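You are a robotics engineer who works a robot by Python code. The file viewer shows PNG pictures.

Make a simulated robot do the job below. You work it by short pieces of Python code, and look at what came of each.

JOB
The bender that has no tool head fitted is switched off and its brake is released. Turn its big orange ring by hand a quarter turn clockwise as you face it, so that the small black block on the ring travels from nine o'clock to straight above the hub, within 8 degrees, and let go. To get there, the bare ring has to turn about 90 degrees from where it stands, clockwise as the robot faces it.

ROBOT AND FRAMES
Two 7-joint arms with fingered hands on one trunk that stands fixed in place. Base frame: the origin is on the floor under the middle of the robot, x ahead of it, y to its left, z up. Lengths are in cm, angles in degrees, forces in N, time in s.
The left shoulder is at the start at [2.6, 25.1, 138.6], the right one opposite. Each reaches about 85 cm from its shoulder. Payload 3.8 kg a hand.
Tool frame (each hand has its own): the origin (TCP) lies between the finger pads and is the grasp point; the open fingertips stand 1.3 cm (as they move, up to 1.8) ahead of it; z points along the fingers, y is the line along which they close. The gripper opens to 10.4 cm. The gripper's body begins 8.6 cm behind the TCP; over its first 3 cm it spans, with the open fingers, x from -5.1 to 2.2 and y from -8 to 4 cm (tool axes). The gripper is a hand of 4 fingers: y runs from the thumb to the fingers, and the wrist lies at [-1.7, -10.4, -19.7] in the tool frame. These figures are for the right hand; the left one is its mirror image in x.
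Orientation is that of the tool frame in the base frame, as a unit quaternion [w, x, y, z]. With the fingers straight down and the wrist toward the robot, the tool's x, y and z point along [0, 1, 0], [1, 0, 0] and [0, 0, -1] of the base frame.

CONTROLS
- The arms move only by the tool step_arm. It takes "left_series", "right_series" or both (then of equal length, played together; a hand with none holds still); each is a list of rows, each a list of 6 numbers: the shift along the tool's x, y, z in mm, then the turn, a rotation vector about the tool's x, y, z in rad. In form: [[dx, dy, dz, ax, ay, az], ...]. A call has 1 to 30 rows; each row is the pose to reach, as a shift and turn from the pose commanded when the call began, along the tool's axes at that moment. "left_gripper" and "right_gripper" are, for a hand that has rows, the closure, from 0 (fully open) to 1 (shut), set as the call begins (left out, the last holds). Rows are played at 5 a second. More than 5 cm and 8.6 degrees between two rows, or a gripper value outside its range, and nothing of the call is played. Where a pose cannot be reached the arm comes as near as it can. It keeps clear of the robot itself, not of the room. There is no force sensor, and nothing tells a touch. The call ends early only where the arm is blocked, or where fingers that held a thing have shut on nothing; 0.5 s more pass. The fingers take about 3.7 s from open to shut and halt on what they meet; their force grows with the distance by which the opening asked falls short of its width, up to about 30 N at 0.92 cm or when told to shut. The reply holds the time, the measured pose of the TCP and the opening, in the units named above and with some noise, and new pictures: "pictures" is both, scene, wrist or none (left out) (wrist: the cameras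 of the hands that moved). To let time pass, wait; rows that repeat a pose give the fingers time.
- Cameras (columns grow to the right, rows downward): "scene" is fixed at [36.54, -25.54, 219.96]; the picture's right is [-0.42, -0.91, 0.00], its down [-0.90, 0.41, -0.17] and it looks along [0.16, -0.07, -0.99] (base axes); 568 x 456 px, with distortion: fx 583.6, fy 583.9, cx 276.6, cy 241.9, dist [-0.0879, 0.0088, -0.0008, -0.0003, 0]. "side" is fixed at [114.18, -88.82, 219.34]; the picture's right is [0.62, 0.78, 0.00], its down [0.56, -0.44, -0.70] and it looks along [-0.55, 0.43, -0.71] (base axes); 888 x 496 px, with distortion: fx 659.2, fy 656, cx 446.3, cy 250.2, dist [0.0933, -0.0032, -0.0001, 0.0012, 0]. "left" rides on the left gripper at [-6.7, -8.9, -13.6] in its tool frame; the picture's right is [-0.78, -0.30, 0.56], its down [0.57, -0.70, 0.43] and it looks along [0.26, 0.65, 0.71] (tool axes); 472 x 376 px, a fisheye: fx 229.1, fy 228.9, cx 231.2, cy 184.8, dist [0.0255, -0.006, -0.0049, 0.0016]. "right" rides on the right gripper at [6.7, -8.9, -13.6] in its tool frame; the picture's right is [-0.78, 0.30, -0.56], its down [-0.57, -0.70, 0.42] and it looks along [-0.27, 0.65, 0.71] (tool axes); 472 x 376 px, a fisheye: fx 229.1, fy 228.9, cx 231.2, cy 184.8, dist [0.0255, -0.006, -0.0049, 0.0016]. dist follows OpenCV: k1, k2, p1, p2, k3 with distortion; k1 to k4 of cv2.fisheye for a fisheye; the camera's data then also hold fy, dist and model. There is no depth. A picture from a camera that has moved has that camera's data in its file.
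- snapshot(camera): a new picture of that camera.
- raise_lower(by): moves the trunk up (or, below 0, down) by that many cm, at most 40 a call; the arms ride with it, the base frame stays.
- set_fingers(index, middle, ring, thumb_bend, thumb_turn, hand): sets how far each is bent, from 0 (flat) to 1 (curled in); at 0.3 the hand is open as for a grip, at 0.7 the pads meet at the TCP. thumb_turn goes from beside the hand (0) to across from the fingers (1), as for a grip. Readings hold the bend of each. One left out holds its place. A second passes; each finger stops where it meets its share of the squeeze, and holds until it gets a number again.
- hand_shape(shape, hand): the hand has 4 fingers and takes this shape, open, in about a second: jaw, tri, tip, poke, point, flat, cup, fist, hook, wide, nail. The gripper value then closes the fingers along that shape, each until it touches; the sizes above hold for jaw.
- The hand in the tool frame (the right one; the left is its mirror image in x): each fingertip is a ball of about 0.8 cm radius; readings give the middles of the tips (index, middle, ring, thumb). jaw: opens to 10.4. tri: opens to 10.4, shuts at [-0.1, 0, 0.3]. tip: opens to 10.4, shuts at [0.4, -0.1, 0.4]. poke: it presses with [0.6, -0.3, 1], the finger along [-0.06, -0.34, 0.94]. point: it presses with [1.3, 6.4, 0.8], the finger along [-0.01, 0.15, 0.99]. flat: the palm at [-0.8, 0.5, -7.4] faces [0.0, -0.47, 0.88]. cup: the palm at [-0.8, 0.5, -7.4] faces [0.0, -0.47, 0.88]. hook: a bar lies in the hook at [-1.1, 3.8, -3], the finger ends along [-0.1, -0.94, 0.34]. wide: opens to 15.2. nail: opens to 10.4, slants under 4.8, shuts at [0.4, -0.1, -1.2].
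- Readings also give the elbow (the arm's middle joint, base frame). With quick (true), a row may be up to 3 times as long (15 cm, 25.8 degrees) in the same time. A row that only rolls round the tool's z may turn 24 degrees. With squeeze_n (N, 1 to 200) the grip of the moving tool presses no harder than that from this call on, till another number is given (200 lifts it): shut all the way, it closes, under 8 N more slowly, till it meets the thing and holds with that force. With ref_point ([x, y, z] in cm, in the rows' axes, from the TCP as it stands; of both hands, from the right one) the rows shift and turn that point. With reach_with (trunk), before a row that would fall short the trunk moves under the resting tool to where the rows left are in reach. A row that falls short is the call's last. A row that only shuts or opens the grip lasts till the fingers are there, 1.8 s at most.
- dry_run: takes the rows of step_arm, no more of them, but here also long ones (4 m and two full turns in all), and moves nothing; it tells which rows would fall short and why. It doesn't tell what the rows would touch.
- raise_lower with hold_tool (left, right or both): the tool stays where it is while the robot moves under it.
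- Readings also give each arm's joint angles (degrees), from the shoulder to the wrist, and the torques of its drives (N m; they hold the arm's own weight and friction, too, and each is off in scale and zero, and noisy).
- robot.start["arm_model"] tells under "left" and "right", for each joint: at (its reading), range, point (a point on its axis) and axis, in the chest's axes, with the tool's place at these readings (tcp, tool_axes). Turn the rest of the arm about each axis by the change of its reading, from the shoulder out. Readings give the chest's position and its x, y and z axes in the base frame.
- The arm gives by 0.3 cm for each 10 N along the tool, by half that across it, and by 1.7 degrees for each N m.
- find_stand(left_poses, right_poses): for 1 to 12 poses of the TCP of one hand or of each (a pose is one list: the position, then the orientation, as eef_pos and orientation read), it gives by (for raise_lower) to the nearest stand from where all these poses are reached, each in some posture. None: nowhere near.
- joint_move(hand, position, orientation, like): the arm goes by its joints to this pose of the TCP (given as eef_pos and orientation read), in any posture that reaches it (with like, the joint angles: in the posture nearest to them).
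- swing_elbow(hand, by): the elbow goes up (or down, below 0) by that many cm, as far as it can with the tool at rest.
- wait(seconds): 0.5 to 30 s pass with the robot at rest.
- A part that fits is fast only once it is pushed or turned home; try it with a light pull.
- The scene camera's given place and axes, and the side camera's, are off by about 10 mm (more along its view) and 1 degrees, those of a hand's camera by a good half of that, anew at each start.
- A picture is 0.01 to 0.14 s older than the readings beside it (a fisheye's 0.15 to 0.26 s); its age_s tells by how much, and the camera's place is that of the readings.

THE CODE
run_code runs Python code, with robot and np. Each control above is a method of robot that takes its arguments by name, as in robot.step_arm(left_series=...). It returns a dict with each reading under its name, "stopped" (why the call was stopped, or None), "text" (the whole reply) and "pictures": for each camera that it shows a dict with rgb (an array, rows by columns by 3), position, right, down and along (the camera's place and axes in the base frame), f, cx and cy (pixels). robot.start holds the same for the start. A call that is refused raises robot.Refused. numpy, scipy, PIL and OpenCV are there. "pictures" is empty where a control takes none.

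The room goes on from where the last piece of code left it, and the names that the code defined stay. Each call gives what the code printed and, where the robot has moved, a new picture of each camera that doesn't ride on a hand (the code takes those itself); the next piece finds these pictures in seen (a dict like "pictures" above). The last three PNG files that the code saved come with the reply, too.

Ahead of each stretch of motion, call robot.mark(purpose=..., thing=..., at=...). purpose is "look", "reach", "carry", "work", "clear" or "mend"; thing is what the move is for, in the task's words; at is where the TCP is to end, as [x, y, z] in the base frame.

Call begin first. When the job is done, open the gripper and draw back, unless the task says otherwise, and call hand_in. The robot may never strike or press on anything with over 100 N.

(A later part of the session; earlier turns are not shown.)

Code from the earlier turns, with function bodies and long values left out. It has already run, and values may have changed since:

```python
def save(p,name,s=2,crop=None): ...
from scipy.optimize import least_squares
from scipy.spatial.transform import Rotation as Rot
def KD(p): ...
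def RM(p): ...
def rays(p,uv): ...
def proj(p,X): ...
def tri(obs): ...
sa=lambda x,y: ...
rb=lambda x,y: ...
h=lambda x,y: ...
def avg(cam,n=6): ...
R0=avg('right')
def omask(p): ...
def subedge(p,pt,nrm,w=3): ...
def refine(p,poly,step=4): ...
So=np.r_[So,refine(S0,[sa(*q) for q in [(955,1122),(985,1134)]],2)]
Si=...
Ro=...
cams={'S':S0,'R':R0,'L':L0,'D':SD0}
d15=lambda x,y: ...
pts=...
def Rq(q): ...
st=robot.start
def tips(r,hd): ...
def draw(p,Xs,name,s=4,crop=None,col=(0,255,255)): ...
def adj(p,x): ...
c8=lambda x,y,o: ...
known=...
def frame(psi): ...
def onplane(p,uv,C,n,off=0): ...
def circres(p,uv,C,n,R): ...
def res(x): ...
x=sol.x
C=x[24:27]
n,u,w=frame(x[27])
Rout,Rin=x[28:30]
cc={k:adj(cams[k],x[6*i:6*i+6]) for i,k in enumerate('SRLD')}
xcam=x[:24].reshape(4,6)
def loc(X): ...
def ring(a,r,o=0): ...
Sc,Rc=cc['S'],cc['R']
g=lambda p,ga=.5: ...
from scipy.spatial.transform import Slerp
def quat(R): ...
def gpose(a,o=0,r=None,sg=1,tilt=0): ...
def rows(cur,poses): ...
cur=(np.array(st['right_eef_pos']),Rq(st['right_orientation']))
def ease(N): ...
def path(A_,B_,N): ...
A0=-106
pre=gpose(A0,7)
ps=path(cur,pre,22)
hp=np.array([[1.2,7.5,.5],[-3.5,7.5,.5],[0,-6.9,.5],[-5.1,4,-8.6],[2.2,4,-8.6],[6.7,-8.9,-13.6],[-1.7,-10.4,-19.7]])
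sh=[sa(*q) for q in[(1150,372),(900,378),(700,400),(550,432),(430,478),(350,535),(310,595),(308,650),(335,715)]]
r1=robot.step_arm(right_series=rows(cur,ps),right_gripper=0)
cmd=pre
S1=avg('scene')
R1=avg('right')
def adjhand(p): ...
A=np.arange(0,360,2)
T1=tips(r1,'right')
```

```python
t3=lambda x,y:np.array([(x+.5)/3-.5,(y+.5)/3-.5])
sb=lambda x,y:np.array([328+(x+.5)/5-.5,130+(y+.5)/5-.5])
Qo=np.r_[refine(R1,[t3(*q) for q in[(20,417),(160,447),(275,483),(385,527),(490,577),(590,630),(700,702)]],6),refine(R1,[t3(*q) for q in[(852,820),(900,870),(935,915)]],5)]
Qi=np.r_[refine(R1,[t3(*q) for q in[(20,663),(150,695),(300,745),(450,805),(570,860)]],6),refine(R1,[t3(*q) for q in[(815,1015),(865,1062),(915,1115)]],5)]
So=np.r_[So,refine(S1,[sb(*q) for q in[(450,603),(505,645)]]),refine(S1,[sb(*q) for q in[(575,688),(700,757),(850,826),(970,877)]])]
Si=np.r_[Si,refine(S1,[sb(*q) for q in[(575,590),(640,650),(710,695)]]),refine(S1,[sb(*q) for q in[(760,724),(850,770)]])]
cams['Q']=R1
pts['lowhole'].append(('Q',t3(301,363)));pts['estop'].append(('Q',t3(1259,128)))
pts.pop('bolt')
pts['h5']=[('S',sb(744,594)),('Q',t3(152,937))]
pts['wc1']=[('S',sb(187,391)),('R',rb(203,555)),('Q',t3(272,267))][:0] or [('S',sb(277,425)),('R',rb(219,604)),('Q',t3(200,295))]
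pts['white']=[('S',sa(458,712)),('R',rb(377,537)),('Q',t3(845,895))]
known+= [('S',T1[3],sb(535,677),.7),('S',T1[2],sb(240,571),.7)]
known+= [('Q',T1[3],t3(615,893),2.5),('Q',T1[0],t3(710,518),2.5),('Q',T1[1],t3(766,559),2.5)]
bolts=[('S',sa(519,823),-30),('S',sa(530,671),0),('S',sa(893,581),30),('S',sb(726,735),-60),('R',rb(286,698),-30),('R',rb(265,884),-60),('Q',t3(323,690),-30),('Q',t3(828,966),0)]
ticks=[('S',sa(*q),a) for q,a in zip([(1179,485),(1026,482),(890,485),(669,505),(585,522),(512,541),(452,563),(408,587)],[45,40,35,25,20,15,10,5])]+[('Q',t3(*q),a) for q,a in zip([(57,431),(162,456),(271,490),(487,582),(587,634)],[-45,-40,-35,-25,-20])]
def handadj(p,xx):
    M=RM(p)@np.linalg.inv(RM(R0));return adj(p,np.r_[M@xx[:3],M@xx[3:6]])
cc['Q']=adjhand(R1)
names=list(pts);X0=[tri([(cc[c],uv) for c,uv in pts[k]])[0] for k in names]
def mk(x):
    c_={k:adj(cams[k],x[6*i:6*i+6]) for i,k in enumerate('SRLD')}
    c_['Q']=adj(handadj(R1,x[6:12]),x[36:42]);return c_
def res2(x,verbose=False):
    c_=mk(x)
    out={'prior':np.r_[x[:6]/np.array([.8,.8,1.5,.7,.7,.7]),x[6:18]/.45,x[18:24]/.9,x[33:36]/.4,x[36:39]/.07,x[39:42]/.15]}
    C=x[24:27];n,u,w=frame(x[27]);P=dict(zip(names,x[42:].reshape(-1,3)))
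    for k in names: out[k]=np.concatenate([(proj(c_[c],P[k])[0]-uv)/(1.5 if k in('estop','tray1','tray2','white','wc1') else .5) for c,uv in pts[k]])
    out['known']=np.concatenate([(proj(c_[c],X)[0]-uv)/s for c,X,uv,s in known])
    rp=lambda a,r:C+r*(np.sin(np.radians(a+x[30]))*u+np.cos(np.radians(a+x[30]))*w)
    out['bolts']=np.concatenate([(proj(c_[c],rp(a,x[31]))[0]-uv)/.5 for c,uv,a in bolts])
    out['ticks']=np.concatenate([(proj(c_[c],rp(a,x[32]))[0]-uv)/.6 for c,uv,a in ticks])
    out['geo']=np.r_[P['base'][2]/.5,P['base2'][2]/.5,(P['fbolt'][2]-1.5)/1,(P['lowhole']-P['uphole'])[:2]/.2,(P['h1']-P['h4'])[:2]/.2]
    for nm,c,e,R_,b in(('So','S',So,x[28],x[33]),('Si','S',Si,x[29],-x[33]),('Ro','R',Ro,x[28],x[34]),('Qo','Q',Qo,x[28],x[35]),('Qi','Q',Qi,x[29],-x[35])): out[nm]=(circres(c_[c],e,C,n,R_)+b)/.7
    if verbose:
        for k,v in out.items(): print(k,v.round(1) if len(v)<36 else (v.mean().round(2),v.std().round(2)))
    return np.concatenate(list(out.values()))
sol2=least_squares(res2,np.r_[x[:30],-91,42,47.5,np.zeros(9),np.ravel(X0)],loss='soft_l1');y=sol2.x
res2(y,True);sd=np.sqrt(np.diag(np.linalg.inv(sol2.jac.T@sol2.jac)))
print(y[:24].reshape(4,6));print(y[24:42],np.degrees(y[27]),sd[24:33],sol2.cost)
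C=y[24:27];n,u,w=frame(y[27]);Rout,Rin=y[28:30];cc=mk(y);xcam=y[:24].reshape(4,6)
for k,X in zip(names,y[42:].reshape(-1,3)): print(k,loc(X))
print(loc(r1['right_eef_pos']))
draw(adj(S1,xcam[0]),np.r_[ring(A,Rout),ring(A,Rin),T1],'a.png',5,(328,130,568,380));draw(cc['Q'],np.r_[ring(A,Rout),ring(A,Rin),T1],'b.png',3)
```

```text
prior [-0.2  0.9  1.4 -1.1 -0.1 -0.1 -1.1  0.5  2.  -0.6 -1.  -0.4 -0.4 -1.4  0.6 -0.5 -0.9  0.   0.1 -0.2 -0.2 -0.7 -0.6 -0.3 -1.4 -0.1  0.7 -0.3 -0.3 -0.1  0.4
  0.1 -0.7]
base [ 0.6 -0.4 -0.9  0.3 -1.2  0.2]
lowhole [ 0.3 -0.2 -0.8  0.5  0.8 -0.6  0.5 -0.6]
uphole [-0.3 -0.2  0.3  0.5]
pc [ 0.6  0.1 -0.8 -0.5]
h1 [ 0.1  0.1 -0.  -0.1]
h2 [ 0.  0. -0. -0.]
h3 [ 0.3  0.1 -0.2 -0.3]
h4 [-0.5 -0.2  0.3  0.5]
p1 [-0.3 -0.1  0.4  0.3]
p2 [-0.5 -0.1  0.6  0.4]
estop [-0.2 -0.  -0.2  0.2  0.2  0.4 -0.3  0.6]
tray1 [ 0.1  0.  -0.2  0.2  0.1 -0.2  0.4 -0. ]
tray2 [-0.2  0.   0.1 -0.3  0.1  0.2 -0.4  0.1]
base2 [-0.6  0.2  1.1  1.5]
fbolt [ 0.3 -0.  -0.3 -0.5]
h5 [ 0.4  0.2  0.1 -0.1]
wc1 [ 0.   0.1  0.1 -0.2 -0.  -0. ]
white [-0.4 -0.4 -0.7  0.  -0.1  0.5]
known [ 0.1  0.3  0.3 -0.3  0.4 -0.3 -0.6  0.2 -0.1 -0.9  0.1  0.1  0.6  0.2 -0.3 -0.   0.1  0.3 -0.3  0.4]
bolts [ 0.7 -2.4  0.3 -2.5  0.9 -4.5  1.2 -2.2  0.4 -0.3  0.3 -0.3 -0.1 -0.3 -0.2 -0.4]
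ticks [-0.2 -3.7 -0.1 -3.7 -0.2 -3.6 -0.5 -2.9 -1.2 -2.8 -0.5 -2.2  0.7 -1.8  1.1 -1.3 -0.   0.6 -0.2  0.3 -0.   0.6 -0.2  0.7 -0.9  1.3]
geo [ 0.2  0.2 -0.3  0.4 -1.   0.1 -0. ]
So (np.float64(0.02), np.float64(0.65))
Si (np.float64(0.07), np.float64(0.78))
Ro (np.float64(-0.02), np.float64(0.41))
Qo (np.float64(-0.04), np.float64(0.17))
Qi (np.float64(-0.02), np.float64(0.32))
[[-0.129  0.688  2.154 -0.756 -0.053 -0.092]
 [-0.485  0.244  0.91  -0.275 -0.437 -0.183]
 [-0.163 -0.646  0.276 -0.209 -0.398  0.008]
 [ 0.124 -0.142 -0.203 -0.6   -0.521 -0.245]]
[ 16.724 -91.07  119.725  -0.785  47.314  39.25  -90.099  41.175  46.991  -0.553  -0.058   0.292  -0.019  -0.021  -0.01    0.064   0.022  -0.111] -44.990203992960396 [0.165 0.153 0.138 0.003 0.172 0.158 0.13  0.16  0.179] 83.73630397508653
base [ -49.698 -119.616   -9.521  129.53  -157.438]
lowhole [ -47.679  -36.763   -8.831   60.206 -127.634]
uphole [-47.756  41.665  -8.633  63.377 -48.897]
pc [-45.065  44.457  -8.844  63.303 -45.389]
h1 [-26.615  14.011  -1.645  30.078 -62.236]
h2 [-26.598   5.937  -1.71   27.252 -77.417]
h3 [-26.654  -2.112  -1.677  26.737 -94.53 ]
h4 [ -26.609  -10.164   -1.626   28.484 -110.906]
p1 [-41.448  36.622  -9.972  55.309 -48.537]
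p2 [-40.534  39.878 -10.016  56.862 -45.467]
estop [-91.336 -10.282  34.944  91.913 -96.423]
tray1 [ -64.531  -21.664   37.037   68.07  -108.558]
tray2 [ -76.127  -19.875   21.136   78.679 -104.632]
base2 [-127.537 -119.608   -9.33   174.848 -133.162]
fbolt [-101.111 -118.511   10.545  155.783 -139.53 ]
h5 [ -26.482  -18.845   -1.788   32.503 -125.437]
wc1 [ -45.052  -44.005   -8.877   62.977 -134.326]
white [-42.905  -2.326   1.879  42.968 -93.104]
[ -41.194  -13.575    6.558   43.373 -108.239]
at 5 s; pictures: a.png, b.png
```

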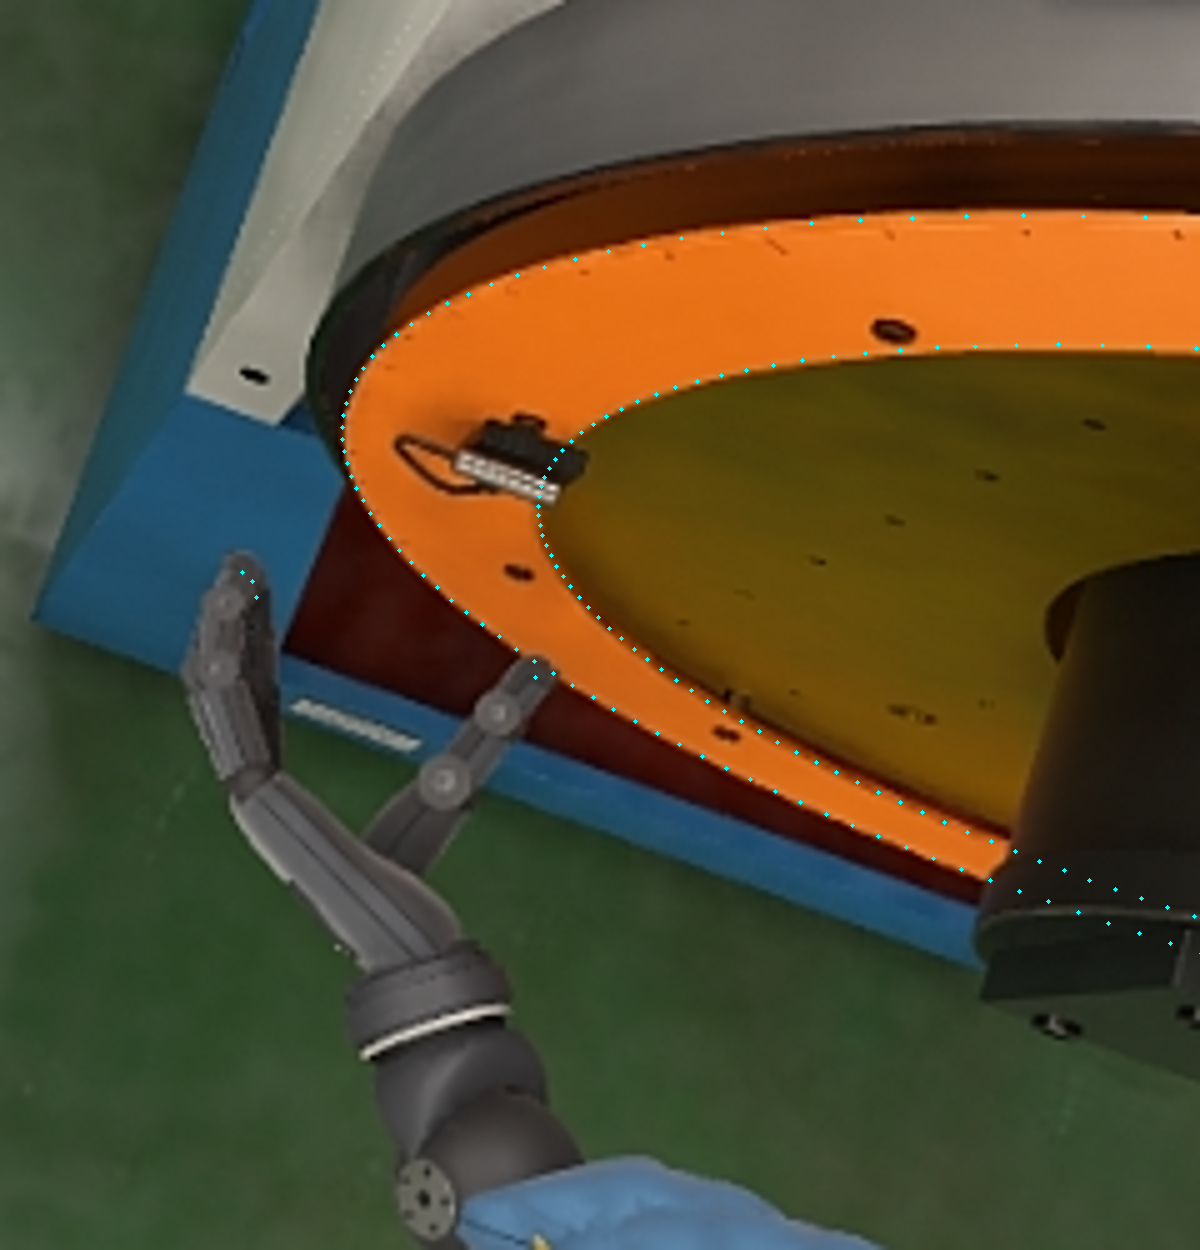

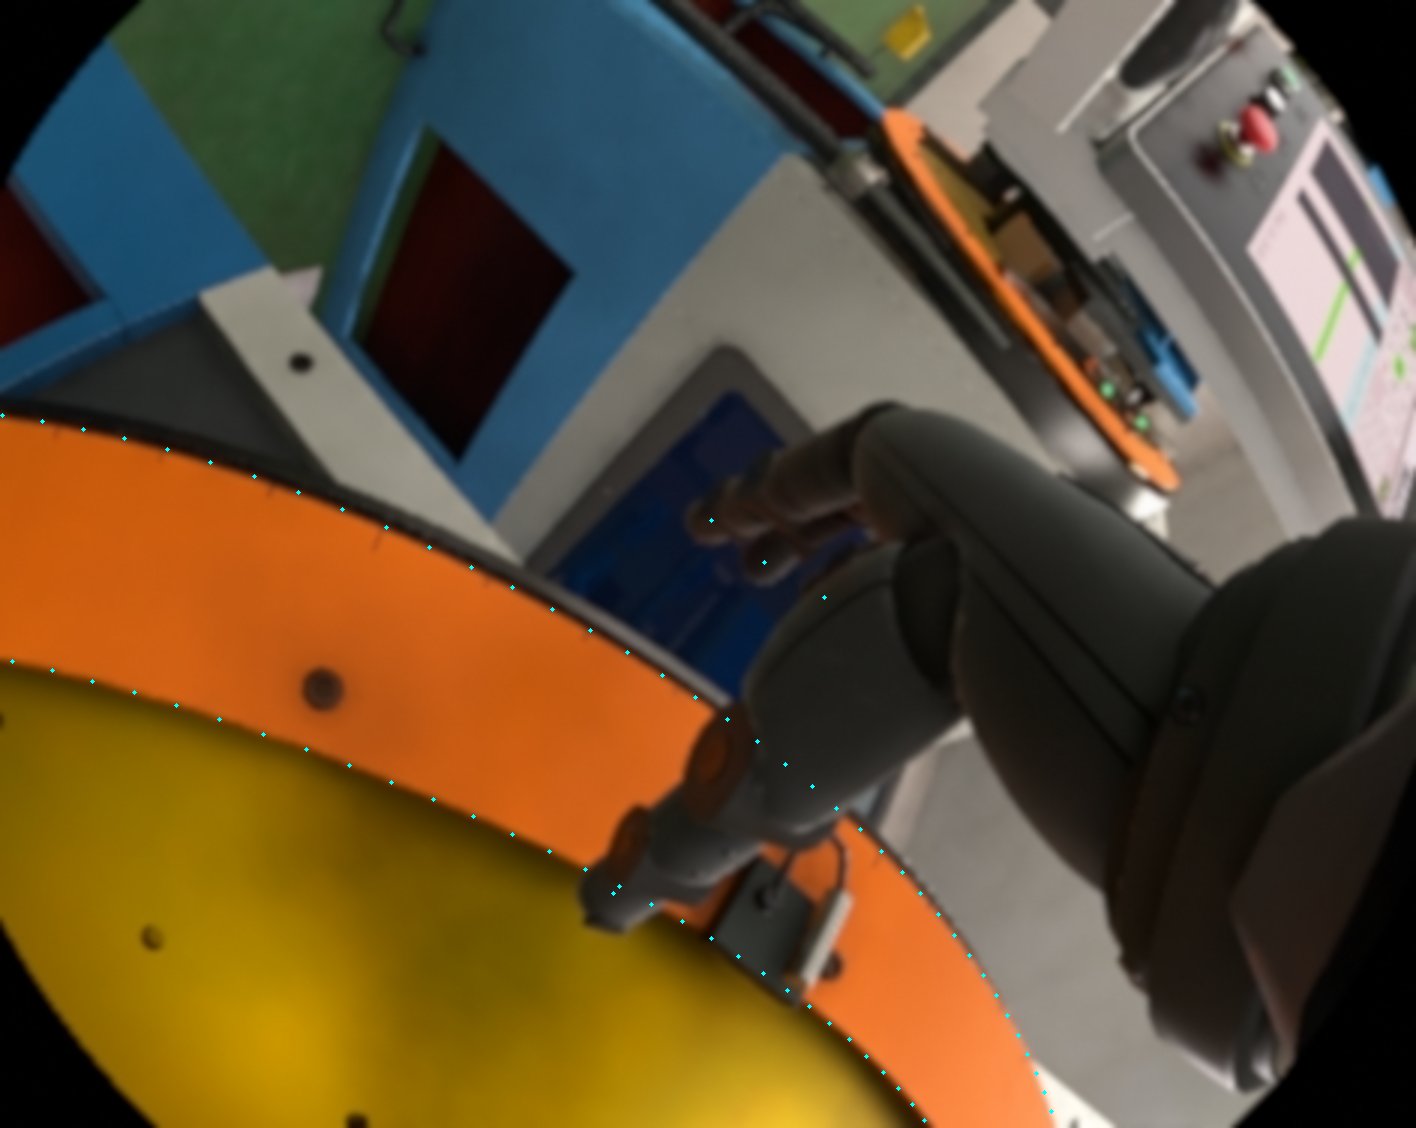

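```python
def res3(z,verbose=False):
    x=z[:-3];c_=mk(x)
    out={'prior':np.r_[x[:6]/np.array([.8,.8,1.5,.7,.7,.7]),x[6:18]/.5,x[18:24]/.9,x[33:36]/.4,x[36:39]/.07,x[39:42]/.15,z[-3:]/.3]}
    C=x[24:27];n,u,w=frame(x[27]);P=dict(zip(names,x[42:].reshape(-1,3)))
    for k in names: out[k]=np.concatenate([(proj(c_[c],P[k])[0]-uv)/(1.5 if k in('estop','tray1','tray2','white','wc1') else .5) for c,uv in pts[k]])
    out['known']=np.concatenate([(proj(c_[c],X)[0]-uv)/s for c,X,uv,s in known])
    rp=lambda a,r,o:C+r*(np.sin(np.radians(a+x[30]))*u+np.cos(np.radians(a+x[30]))*w)-o*n
    out['bolts']=np.concatenate([(proj(c_[c],rp(a,x[31],z[-3]))[0]-uv)/.5 for c,uv,a in bolts])
    out['ticks']=np.concatenate([(proj(c_[c],rp(a,x[32],z[-2]))[0]-uv)/.6 for c,uv,a in ticks])
    out['geo']=np.r_[P['base'][2]/.5,P['base2'][2]/.5,(P['fbolt'][2]-1.5)/1,(P['lowhole']-P['uphole'])[:2]/.2,(P['h1']-P['h4'])[:2]/.2]
    for nm,c,e,R_,b,o in(('So','S',So,x[28],x[33],0),('Si','S',Si,x[29],-x[33],z[-1]),('Ro','R',Ro,x[28],x[34],0),('Qo','Q',Qo,x[28],x[35],0),('Qi','Q',Qi,x[29],-x[35],z[-1])): out[nm]=(circres(c_[c],e,C-o*n,n,R_)+b)/.7
    if verbose:
        for k in ['prior','known','bolts','ticks','So','Si','Ro','Qo','Qi']:
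            v=out[k];print(k,v.round(1) if len(v)<37 else (v.mean().round(2),v.std().round(2)))
    return np.concatenate(list(out.values()))
sol3=least_squares(res3,np.r_[y,0,0,0],loss='soft_l1');z=sol3.x;res3(z,True);y3=z[:-3]
sd=np.sqrt(np.diag(np.linalg.inv(sol3.jac.T@sol3.jac)))
print(z[24:42],z[-3:],np.degrees(z[27]),sd[24:33],sol3.cost)
C=y3[24:27];n,u,w=frame(y3[27]);Rout,Rin=y3[28:30];cc=mk(y3);xcam=y3[:24].reshape(4,6)
for k,X in zip(names,y3[42:].reshape(-1,3)):
    if k[0]=='h' or k=='white': print(k,loc(X))
print('tcp',loc(r1['right_eef_pos']))
for o in(-1.25,-1.5,-1.75): print(o,loc(onplane(cc['S'],sh,C,n,-o))[:,3])
for o in(1,1.5,2): print(o,loc(onplane(cc['Q'],[t3(760,857),t3(712,935),t3(795,1003),t3(835,915)],C,n,-o)),loc(onplane(cc['S'],[sb(484,424),sb(587,453),sb(580,474)],C,n,-o)))
save(g(R1,.6),'a.png',10,(215,255,315,355))
```

```text
prior [-0.1  1.   1.5 -1.2 -0.1 -0.2 -1.   0.7  1.8 -0.6 -0.8 -0.7 -0.4 -1.4  0.6 -0.4 -0.8 -0.   0.1 -0.2 -0.2 -0.7 -0.6 -0.3 -1.8 -1.9 -2.6 -0.4 -0.1  0.   0.4
 -0.5 -0.5  1.3  1.1  0.6]
known [ 0.1  0.4  0.3 -0.3  0.4 -0.2 -0.4  0.4  0.1 -0.7 -0.3  0.2  0.3  0.4  0.1 -0.1  0.2  0.2 -0.2  0.2]
bolts [ 0.2 -0.3  0.5  0.4  0.9 -0.4 -0.1 -0.6 -0.1  0.1 -0.3 -0.5  0.1  0.1  1.  -0.2]
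ticks [-0.6 -0.3 -0.2 -0.4 -0.1 -0.5 -0.1 -0.2 -0.8 -0.3 -0.1  0.1  1.   0.4  1.3  0.7 -0.5 -0.3 -0.4 -0.5  0.  -0.1  0.3  0.2 -0.2  0.8]
So (np.float64(-0.0), np.float64(0.3))
Si (np.float64(-0.01), np.float64(0.47))
Ro (np.float64(-0.0), np.float64(0.4))
Qo (np.float64(0.02), np.float64(0.17))
Qi (np.float64(-0.01), np.float64(0.25))
[ 16.856 -91.135 119.578  -0.786  47.132  39.265 -89.978  40.987  46.829  -0.718  -0.763  -1.053  -0.027  -0.007   0.002   0.066  -0.072  -0.072] [0.385 0.341 0.189] -45.059200876931456 [0.168 0.15  0.138 0.003 0.172 0.16  0.126 0.161 0.175] 38.85769483730682
h1 [-26.455  13.993  -1.57   29.928 -62.124]
h2 [-26.426   5.864  -1.646  27.069 -77.488]
h3 [-26.463  -2.258  -1.633  26.559 -94.876]
h4 [ -26.427  -10.314   -1.564   28.368 -111.32 ]
h5 [ -26.4    -18.761   -1.676   32.387 -125.4  ]
white [-42.8    -2.172   2.067  42.855 -92.905]
tcp [ -41.139  -13.428    6.747   43.275 -108.077]
-1.25 [49.862 49.782 49.655 49.55  49.383 49.211 49.212 49.111 48.991]
-1.5 [49.385 49.343 49.27  49.23  49.152 49.093 49.221 49.239 49.262]
-1.75 [48.91  48.907 48.889 48.917 48.929 48.985 49.243 49.38  49.549]
1 [[-42.181  -5.753   1.     42.572 -97.767]
 [-38.548  -5.827   1.     38.985 -98.596]
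 [-38.526  -1.213   1.     38.545 -91.803]
 [-42.555  -1.367   1.     42.577 -91.84 ]] [[-42.555  -0.222   1.     42.556 -90.299]
 [-38.865   0.76    1.     38.872 -88.879]
 [-38.294  -1.942   1.     38.343 -92.904]]
1.5 [[-41.884  -6.044   1.5    42.318 -98.212]
 [-38.34   -6.116   1.5    38.824 -99.063]
 [-38.319  -1.616   1.5    38.353 -92.414]
 [-42.248  -1.767   1.5    42.285 -92.394]] [[-42.839   1.377   1.5    42.861 -88.159]
 [-39.206   2.344   1.5    39.276 -86.579]
 [-38.643  -0.317   1.5    38.645 -90.47 ]]
2 [[-41.586  -6.335   2.     42.066 -98.662]
 [-38.132  -6.405   2.     38.666 -99.535]
 [-38.112  -2.019   2.     38.165 -93.032]
 [-41.942  -2.166   2.     41.997 -92.956]] [[-43.122   2.975   2.     43.225 -86.053]
 [-39.546   3.927   2.     39.741 -84.329]
 [-38.993   1.308   2.     39.015 -88.078]]
at 5 s; pictures: a.png
```

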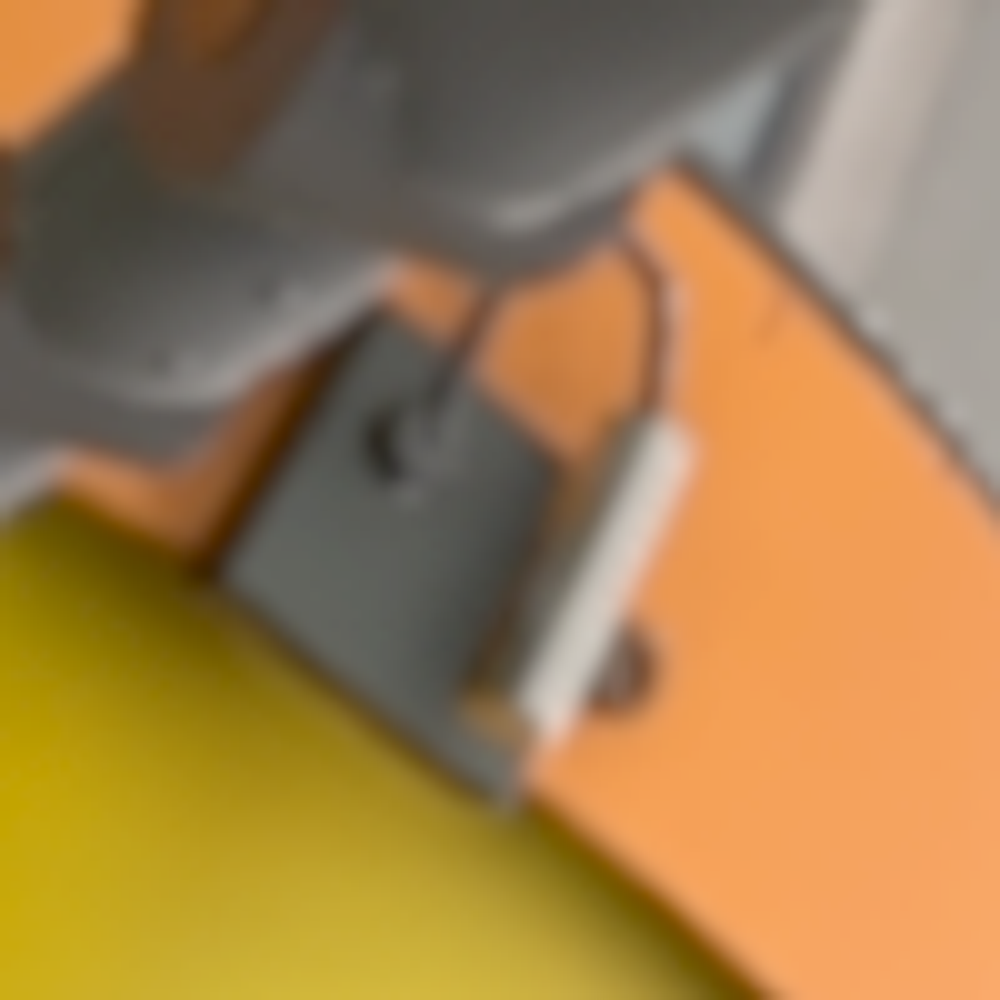

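```python
A0=-108;OG=0.1;RG=43.2
gp=gpose(A0,OG,RG)
robot.mark(purpose='reach',thing='big orange ring',at=[float(v) for v in gp[0]])
r2=robot.step_arm(right_series=rows(cmd,path(cmd,gp,9)));cmd=gp
def rep(r):
    print('stopped',r['stopped'],'tcp',loc(r['right_eef_pos']),'cmd',loc(cmd[0]),'gap',r['right_finger_gap'],r['right_bend'])
    print(' rot err',np.degrees(Rot.from_matrix(cmd[1].T@Rq(r['right_orientation'])).as_rotvec()),'q',r['right_joint angles'],'tq',r['right_joint torques'],'elbow',loc(r['right_elbow']))
    print(loc(tips(r,'right'))[:,2:])
rep(r2)
if r2['stopped'] is None and np.linalg.norm(np.array(r2['right_eef_pos'])-gp[0])<.25:
    r3=robot.step_arm(right_series=[[0]*6],right_gripper=1);rep(r3)
S2=avg('scene',3);R2=avg('right',3)
save(S2,'a.png',5,(328,130,568,380));save(g(R2,.7),'b.png',3)
```

```text
stopped None tcp [ -40.898  -13.258    0.347   42.993 -107.961] cmd [ -41.086  -13.35     0.1     43.2   -108.   ] gap 10.35 [0.3, 0.3, 0.3, 0.3, 0.98]
 rot err [ 0.067 -0.201  0.302] q [63.1, 85.5, -114.7, 96.2, -64.5, -46.5, 53.2] tq [5.57, 6.36, 5.5, 0.29, -0.16, -1.01, -0.07] elbow [-16.838  15.422  31.477  22.834 -47.514]
[[  -0.004   48.923 -109.368]
 [  -0.036   48.921 -106.639]
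 [   0.302   49.118 -103.772]
 [   0.174   37.063 -108.033]]
at 8 s; pictures: scene, side, a.png, b.png
```

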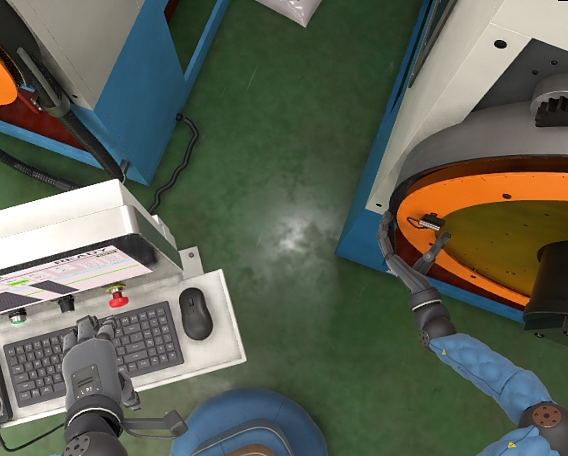

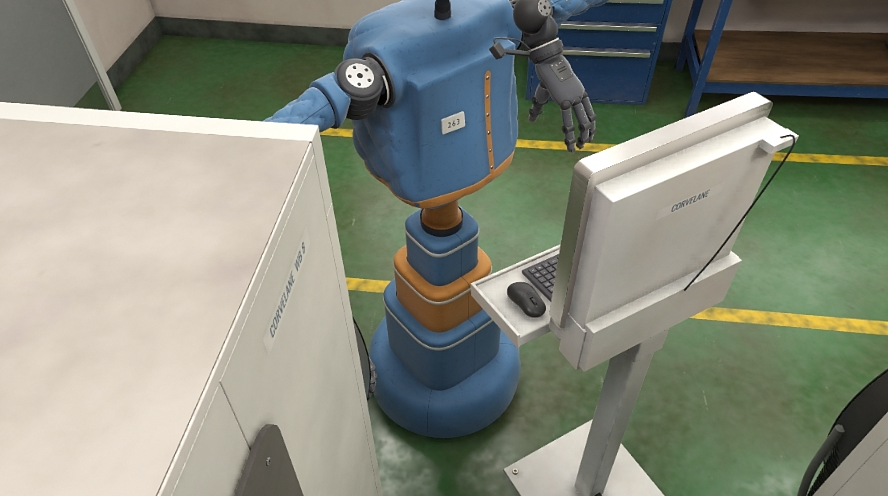

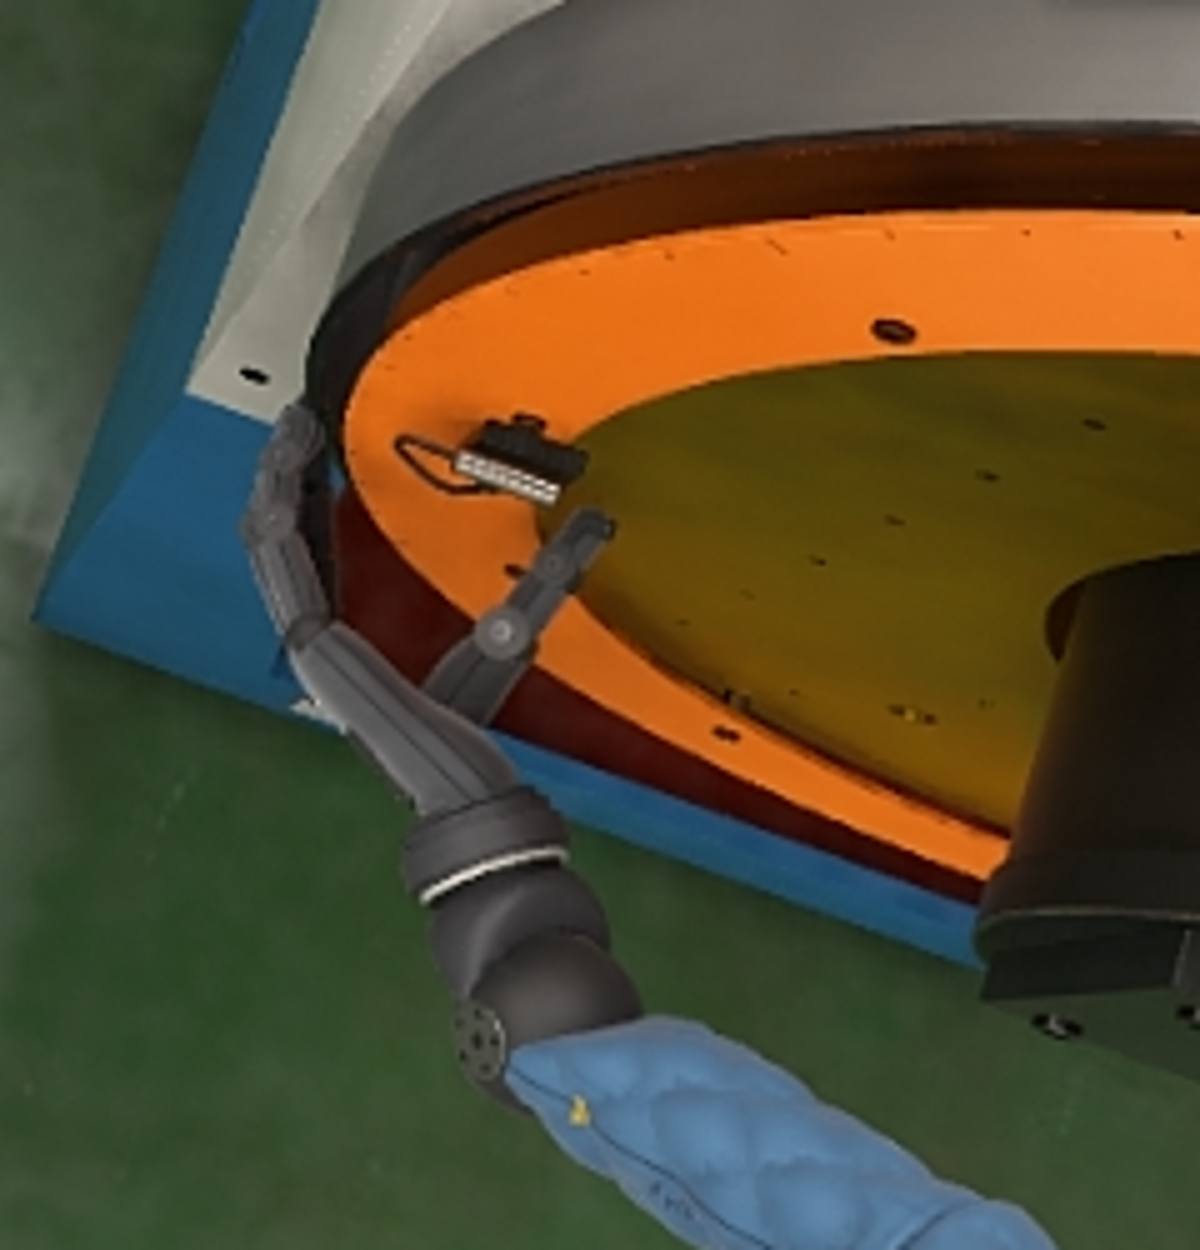

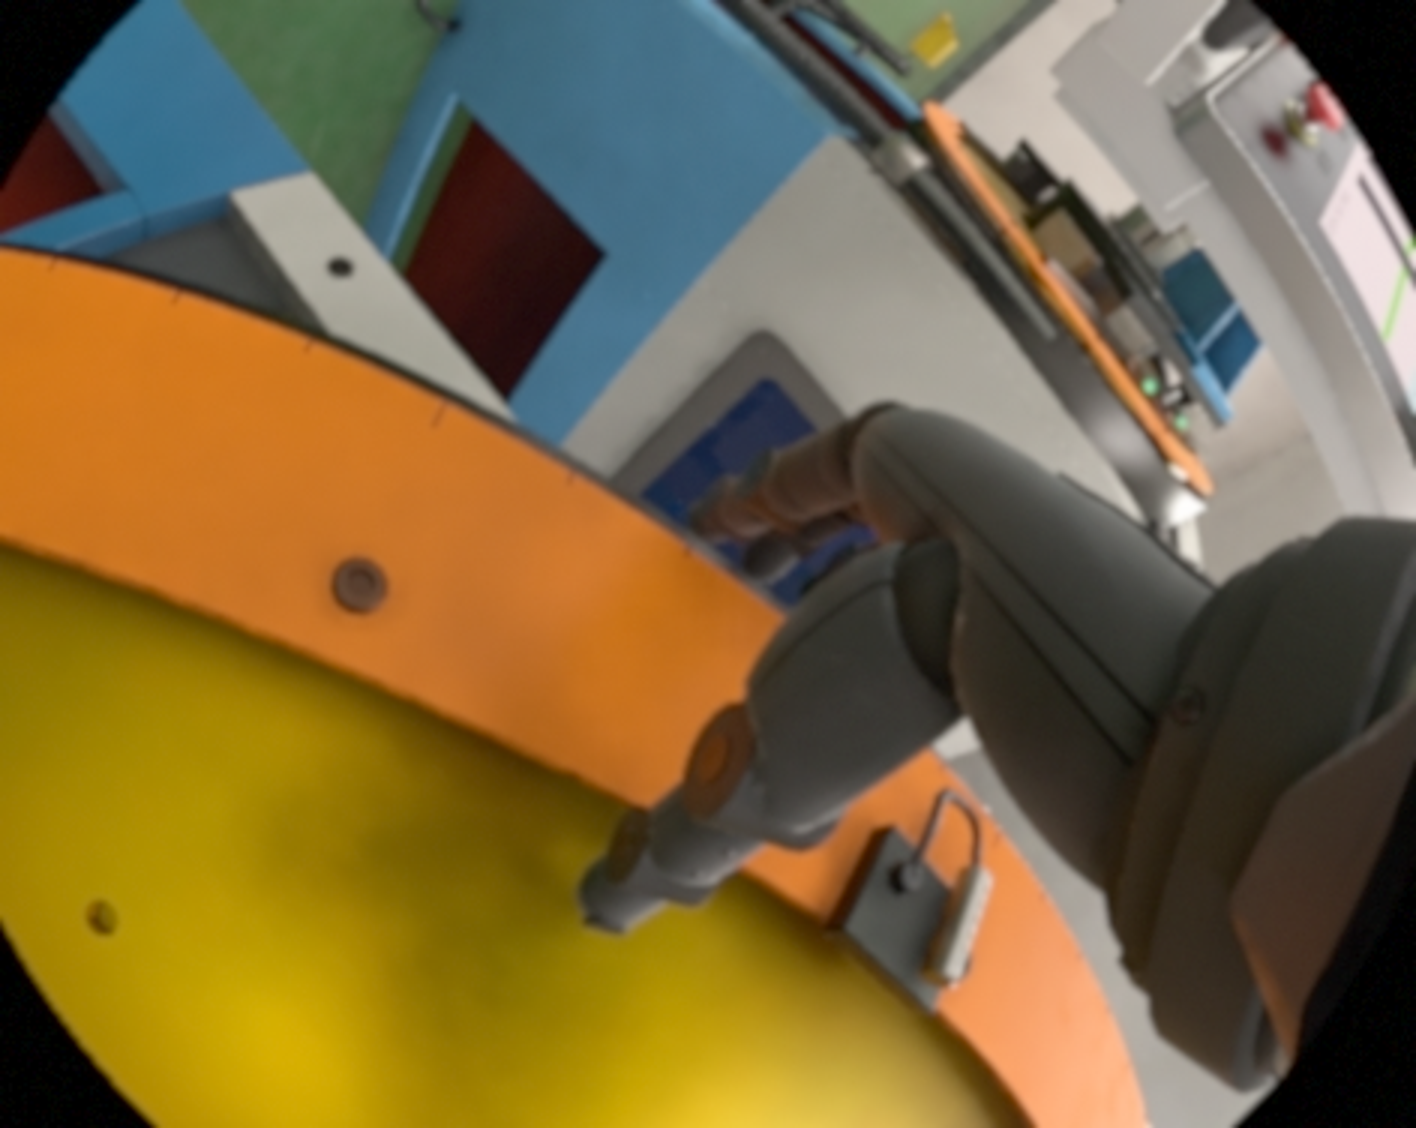

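```python
rr=robot.snapshot(camera='right');print([k for k in rr.keys()])
if 'right_eef_pos' in rr: rep(rr)
Q2=handadj(R2,xcam[1]);Q1=cc['Q']
for nm,a,b in[('bolt',(323,690),(360,585)),('h5',(152,937),(102,917)),('lowhole',(301,363),(340,267)),('tick',(587,634),(687,552)),('tick',(487,582),(572,476)),('tick',(271,490),(308,346)),('blk',(760,857),(895,827)),('blk',(712,937),(845,931)),('blk',(798,1003),(934,1008))]:
    X,e=tri([(Q1,t3(*a)),(Q2,t3(*b))]);print(nm,loc(X),e)
print(loc(tri([(cc['S'],sa(519,823)),(Q2,t3(360,585))])[0]),loc(tri([(cc['S'],sb(744,594)),(Q2,t3(102,917))])[0]))
draw(Q2,np.r_[ring(A,Rout),ring(A,Rin,.2),ring(A,Rin,-1.6),tips(r2,'right')],'b.png',3)
draw(g(adj(S2,xcam[0]),.7),tips(r2,'right'),'a.png',12,(370,190,460,270))
```

```text
['stopped', 'text', 'taken', 'pictures']
bolt [ -35.431  -20.439    0.676   40.903 -119.979] [0.1, 0.1]
h5 [ -26.341  -18.786   -2.085   32.354 -125.496] [0.1, 0.1]
lowhole [ -47.678  -36.619   -8.773   60.118 -127.526] [0.1, 0.1]
tick [ -44.308  -16.003   -0.018   47.11  -109.859] [0.0, 0.1]
tick [ -42.38   -19.787    0.44    46.771 -115.028] [0.0, 0.1]
tick [ -38.445  -26.944    0.12    46.947 -125.024] [0.1, 0.1]
blk [-41.816  -6.136   1.631  42.264 -98.348] [0.2, 0.2]
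blk [-38.359  -5.896   1.241  38.81  -98.737] [0.4, 0.5]
blk [-38.466  -1.342   1.319  38.49  -91.998] [0.0, 0.0]
[ -35.523  -20.487    0.427   41.007 -119.974] [ -26.414  -18.746   -1.673   32.391 -125.364]
at 8 s; pictures: b.png, a.png
```

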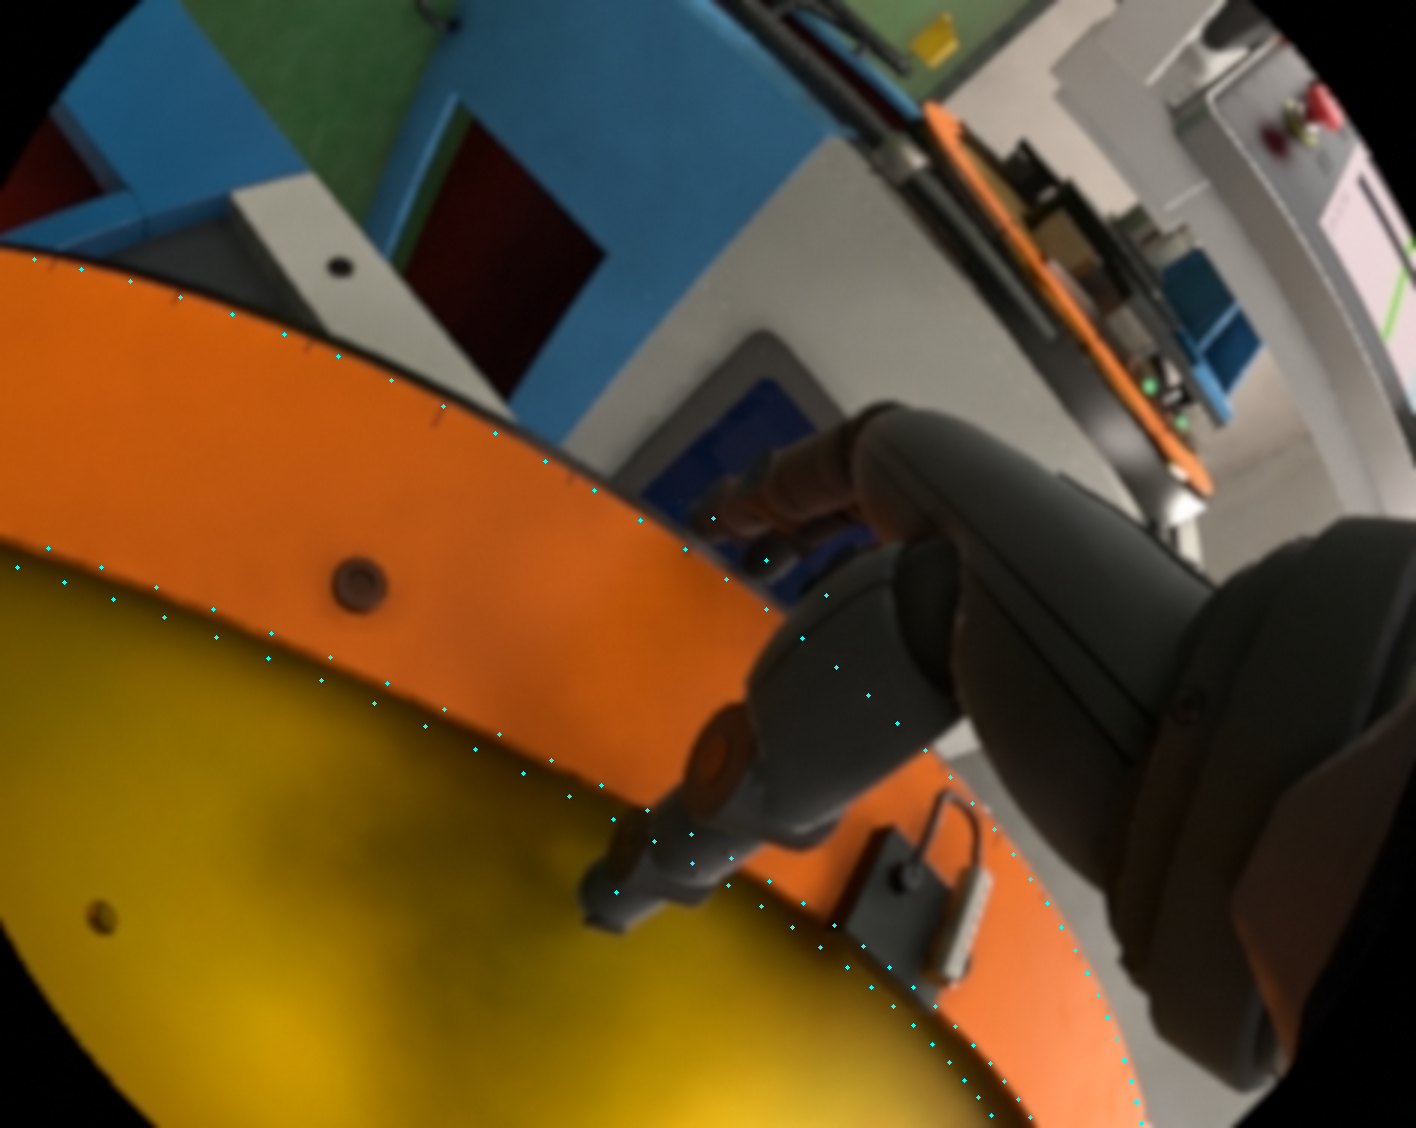

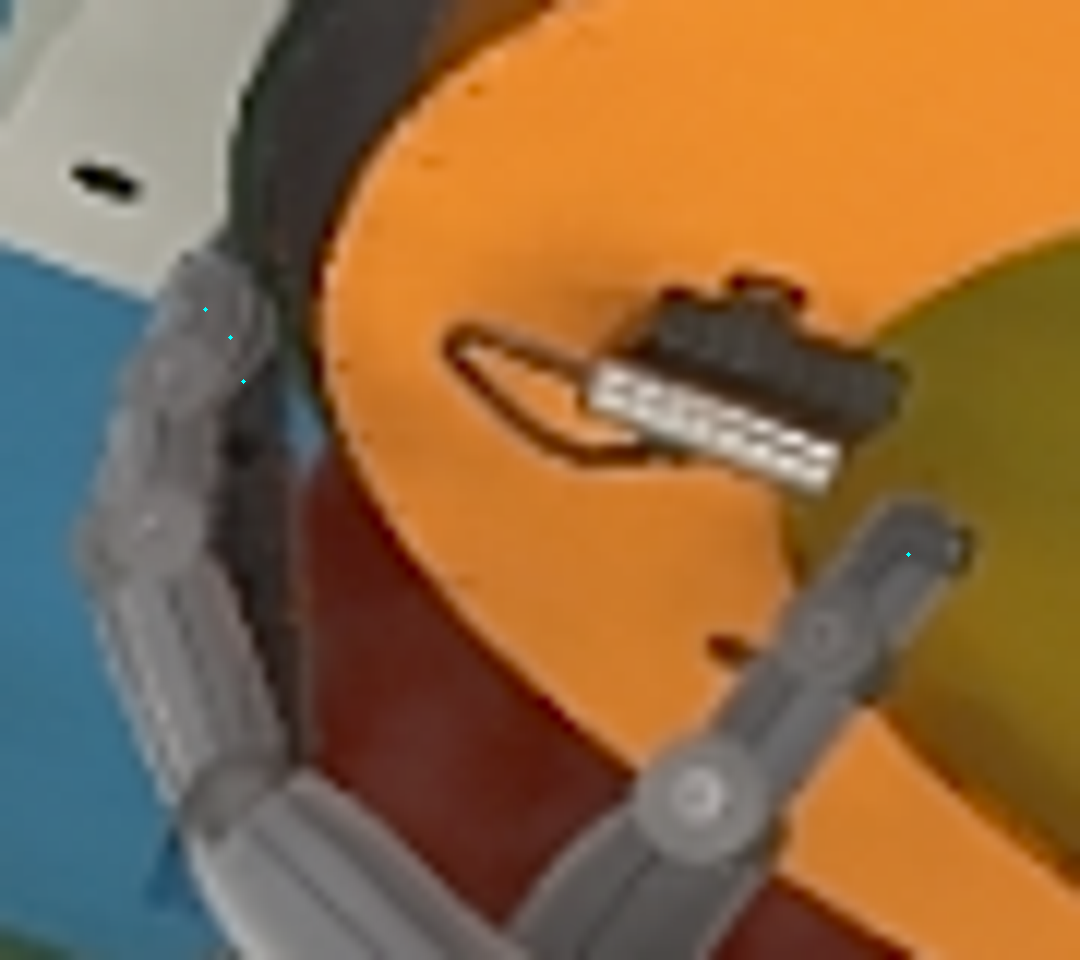

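```python
Mc=cur[1].T@RM(R0);pc_=cur[1].T@(R0['position']-cur[0])
def tcp_from(p):
    R=Rot.from_matrix(RM(p)@np.linalg.inv(Mc)).as_matrix();return p['position']-R@pc_,R
now=tcp_from(R2);print(loc(now[0]),np.degrees(Rot.from_matrix(cmd[1].T@now[1]).as_rotvec()))
cmd=(now[0],cmd[1]);OG=0.0;gp=gpose(A0,OG,RG)
r3=robot.step_arm(right_series=rows(cmd,[gp]*6),right_gripper=1);cmd=gp;rep(r3)
S3=avg('scene',3);R3=avg('right',3);print(loc(tcp_from(R3)[0]))
save(g(S3,.7),'a.png',12,(370,190,460,270));save(g(R3,.7),'b.png',3)
```

```text
[ -40.79   -13.328    0.254   42.912 -108.094] [ 0.02  -0.077  0.22 ]
stopped None tcp [ -41.195  -13.248    0.064   43.273 -107.827] cmd [ -41.086  -13.35     0.      43.2   -108.   ] gap 7.62 [0.44, 0.44, 0.44, 0.37, 0.98]
 rot err [ 0.067 -0.201  0.302] q [63.2, 84.9, -114.5, 95.9, -63.9, -46.3, 52.8] tq [5.88, 7.29, 5.52, -0.04, -0.27, -1.03, 0.02] elbow [-17.242  15.452  31.287  23.153 -48.133]
[[  -0.354   47.397 -109.108]
 [  -0.417   47.452 -106.522]
 [   0.102   47.477 -103.722]
 [  -0.24    38.283 -107.782]]
[ -41.249  -13.396    0.119   43.37  -107.991]
at 10 s; pictures: scene, side, a.png, b.png
```

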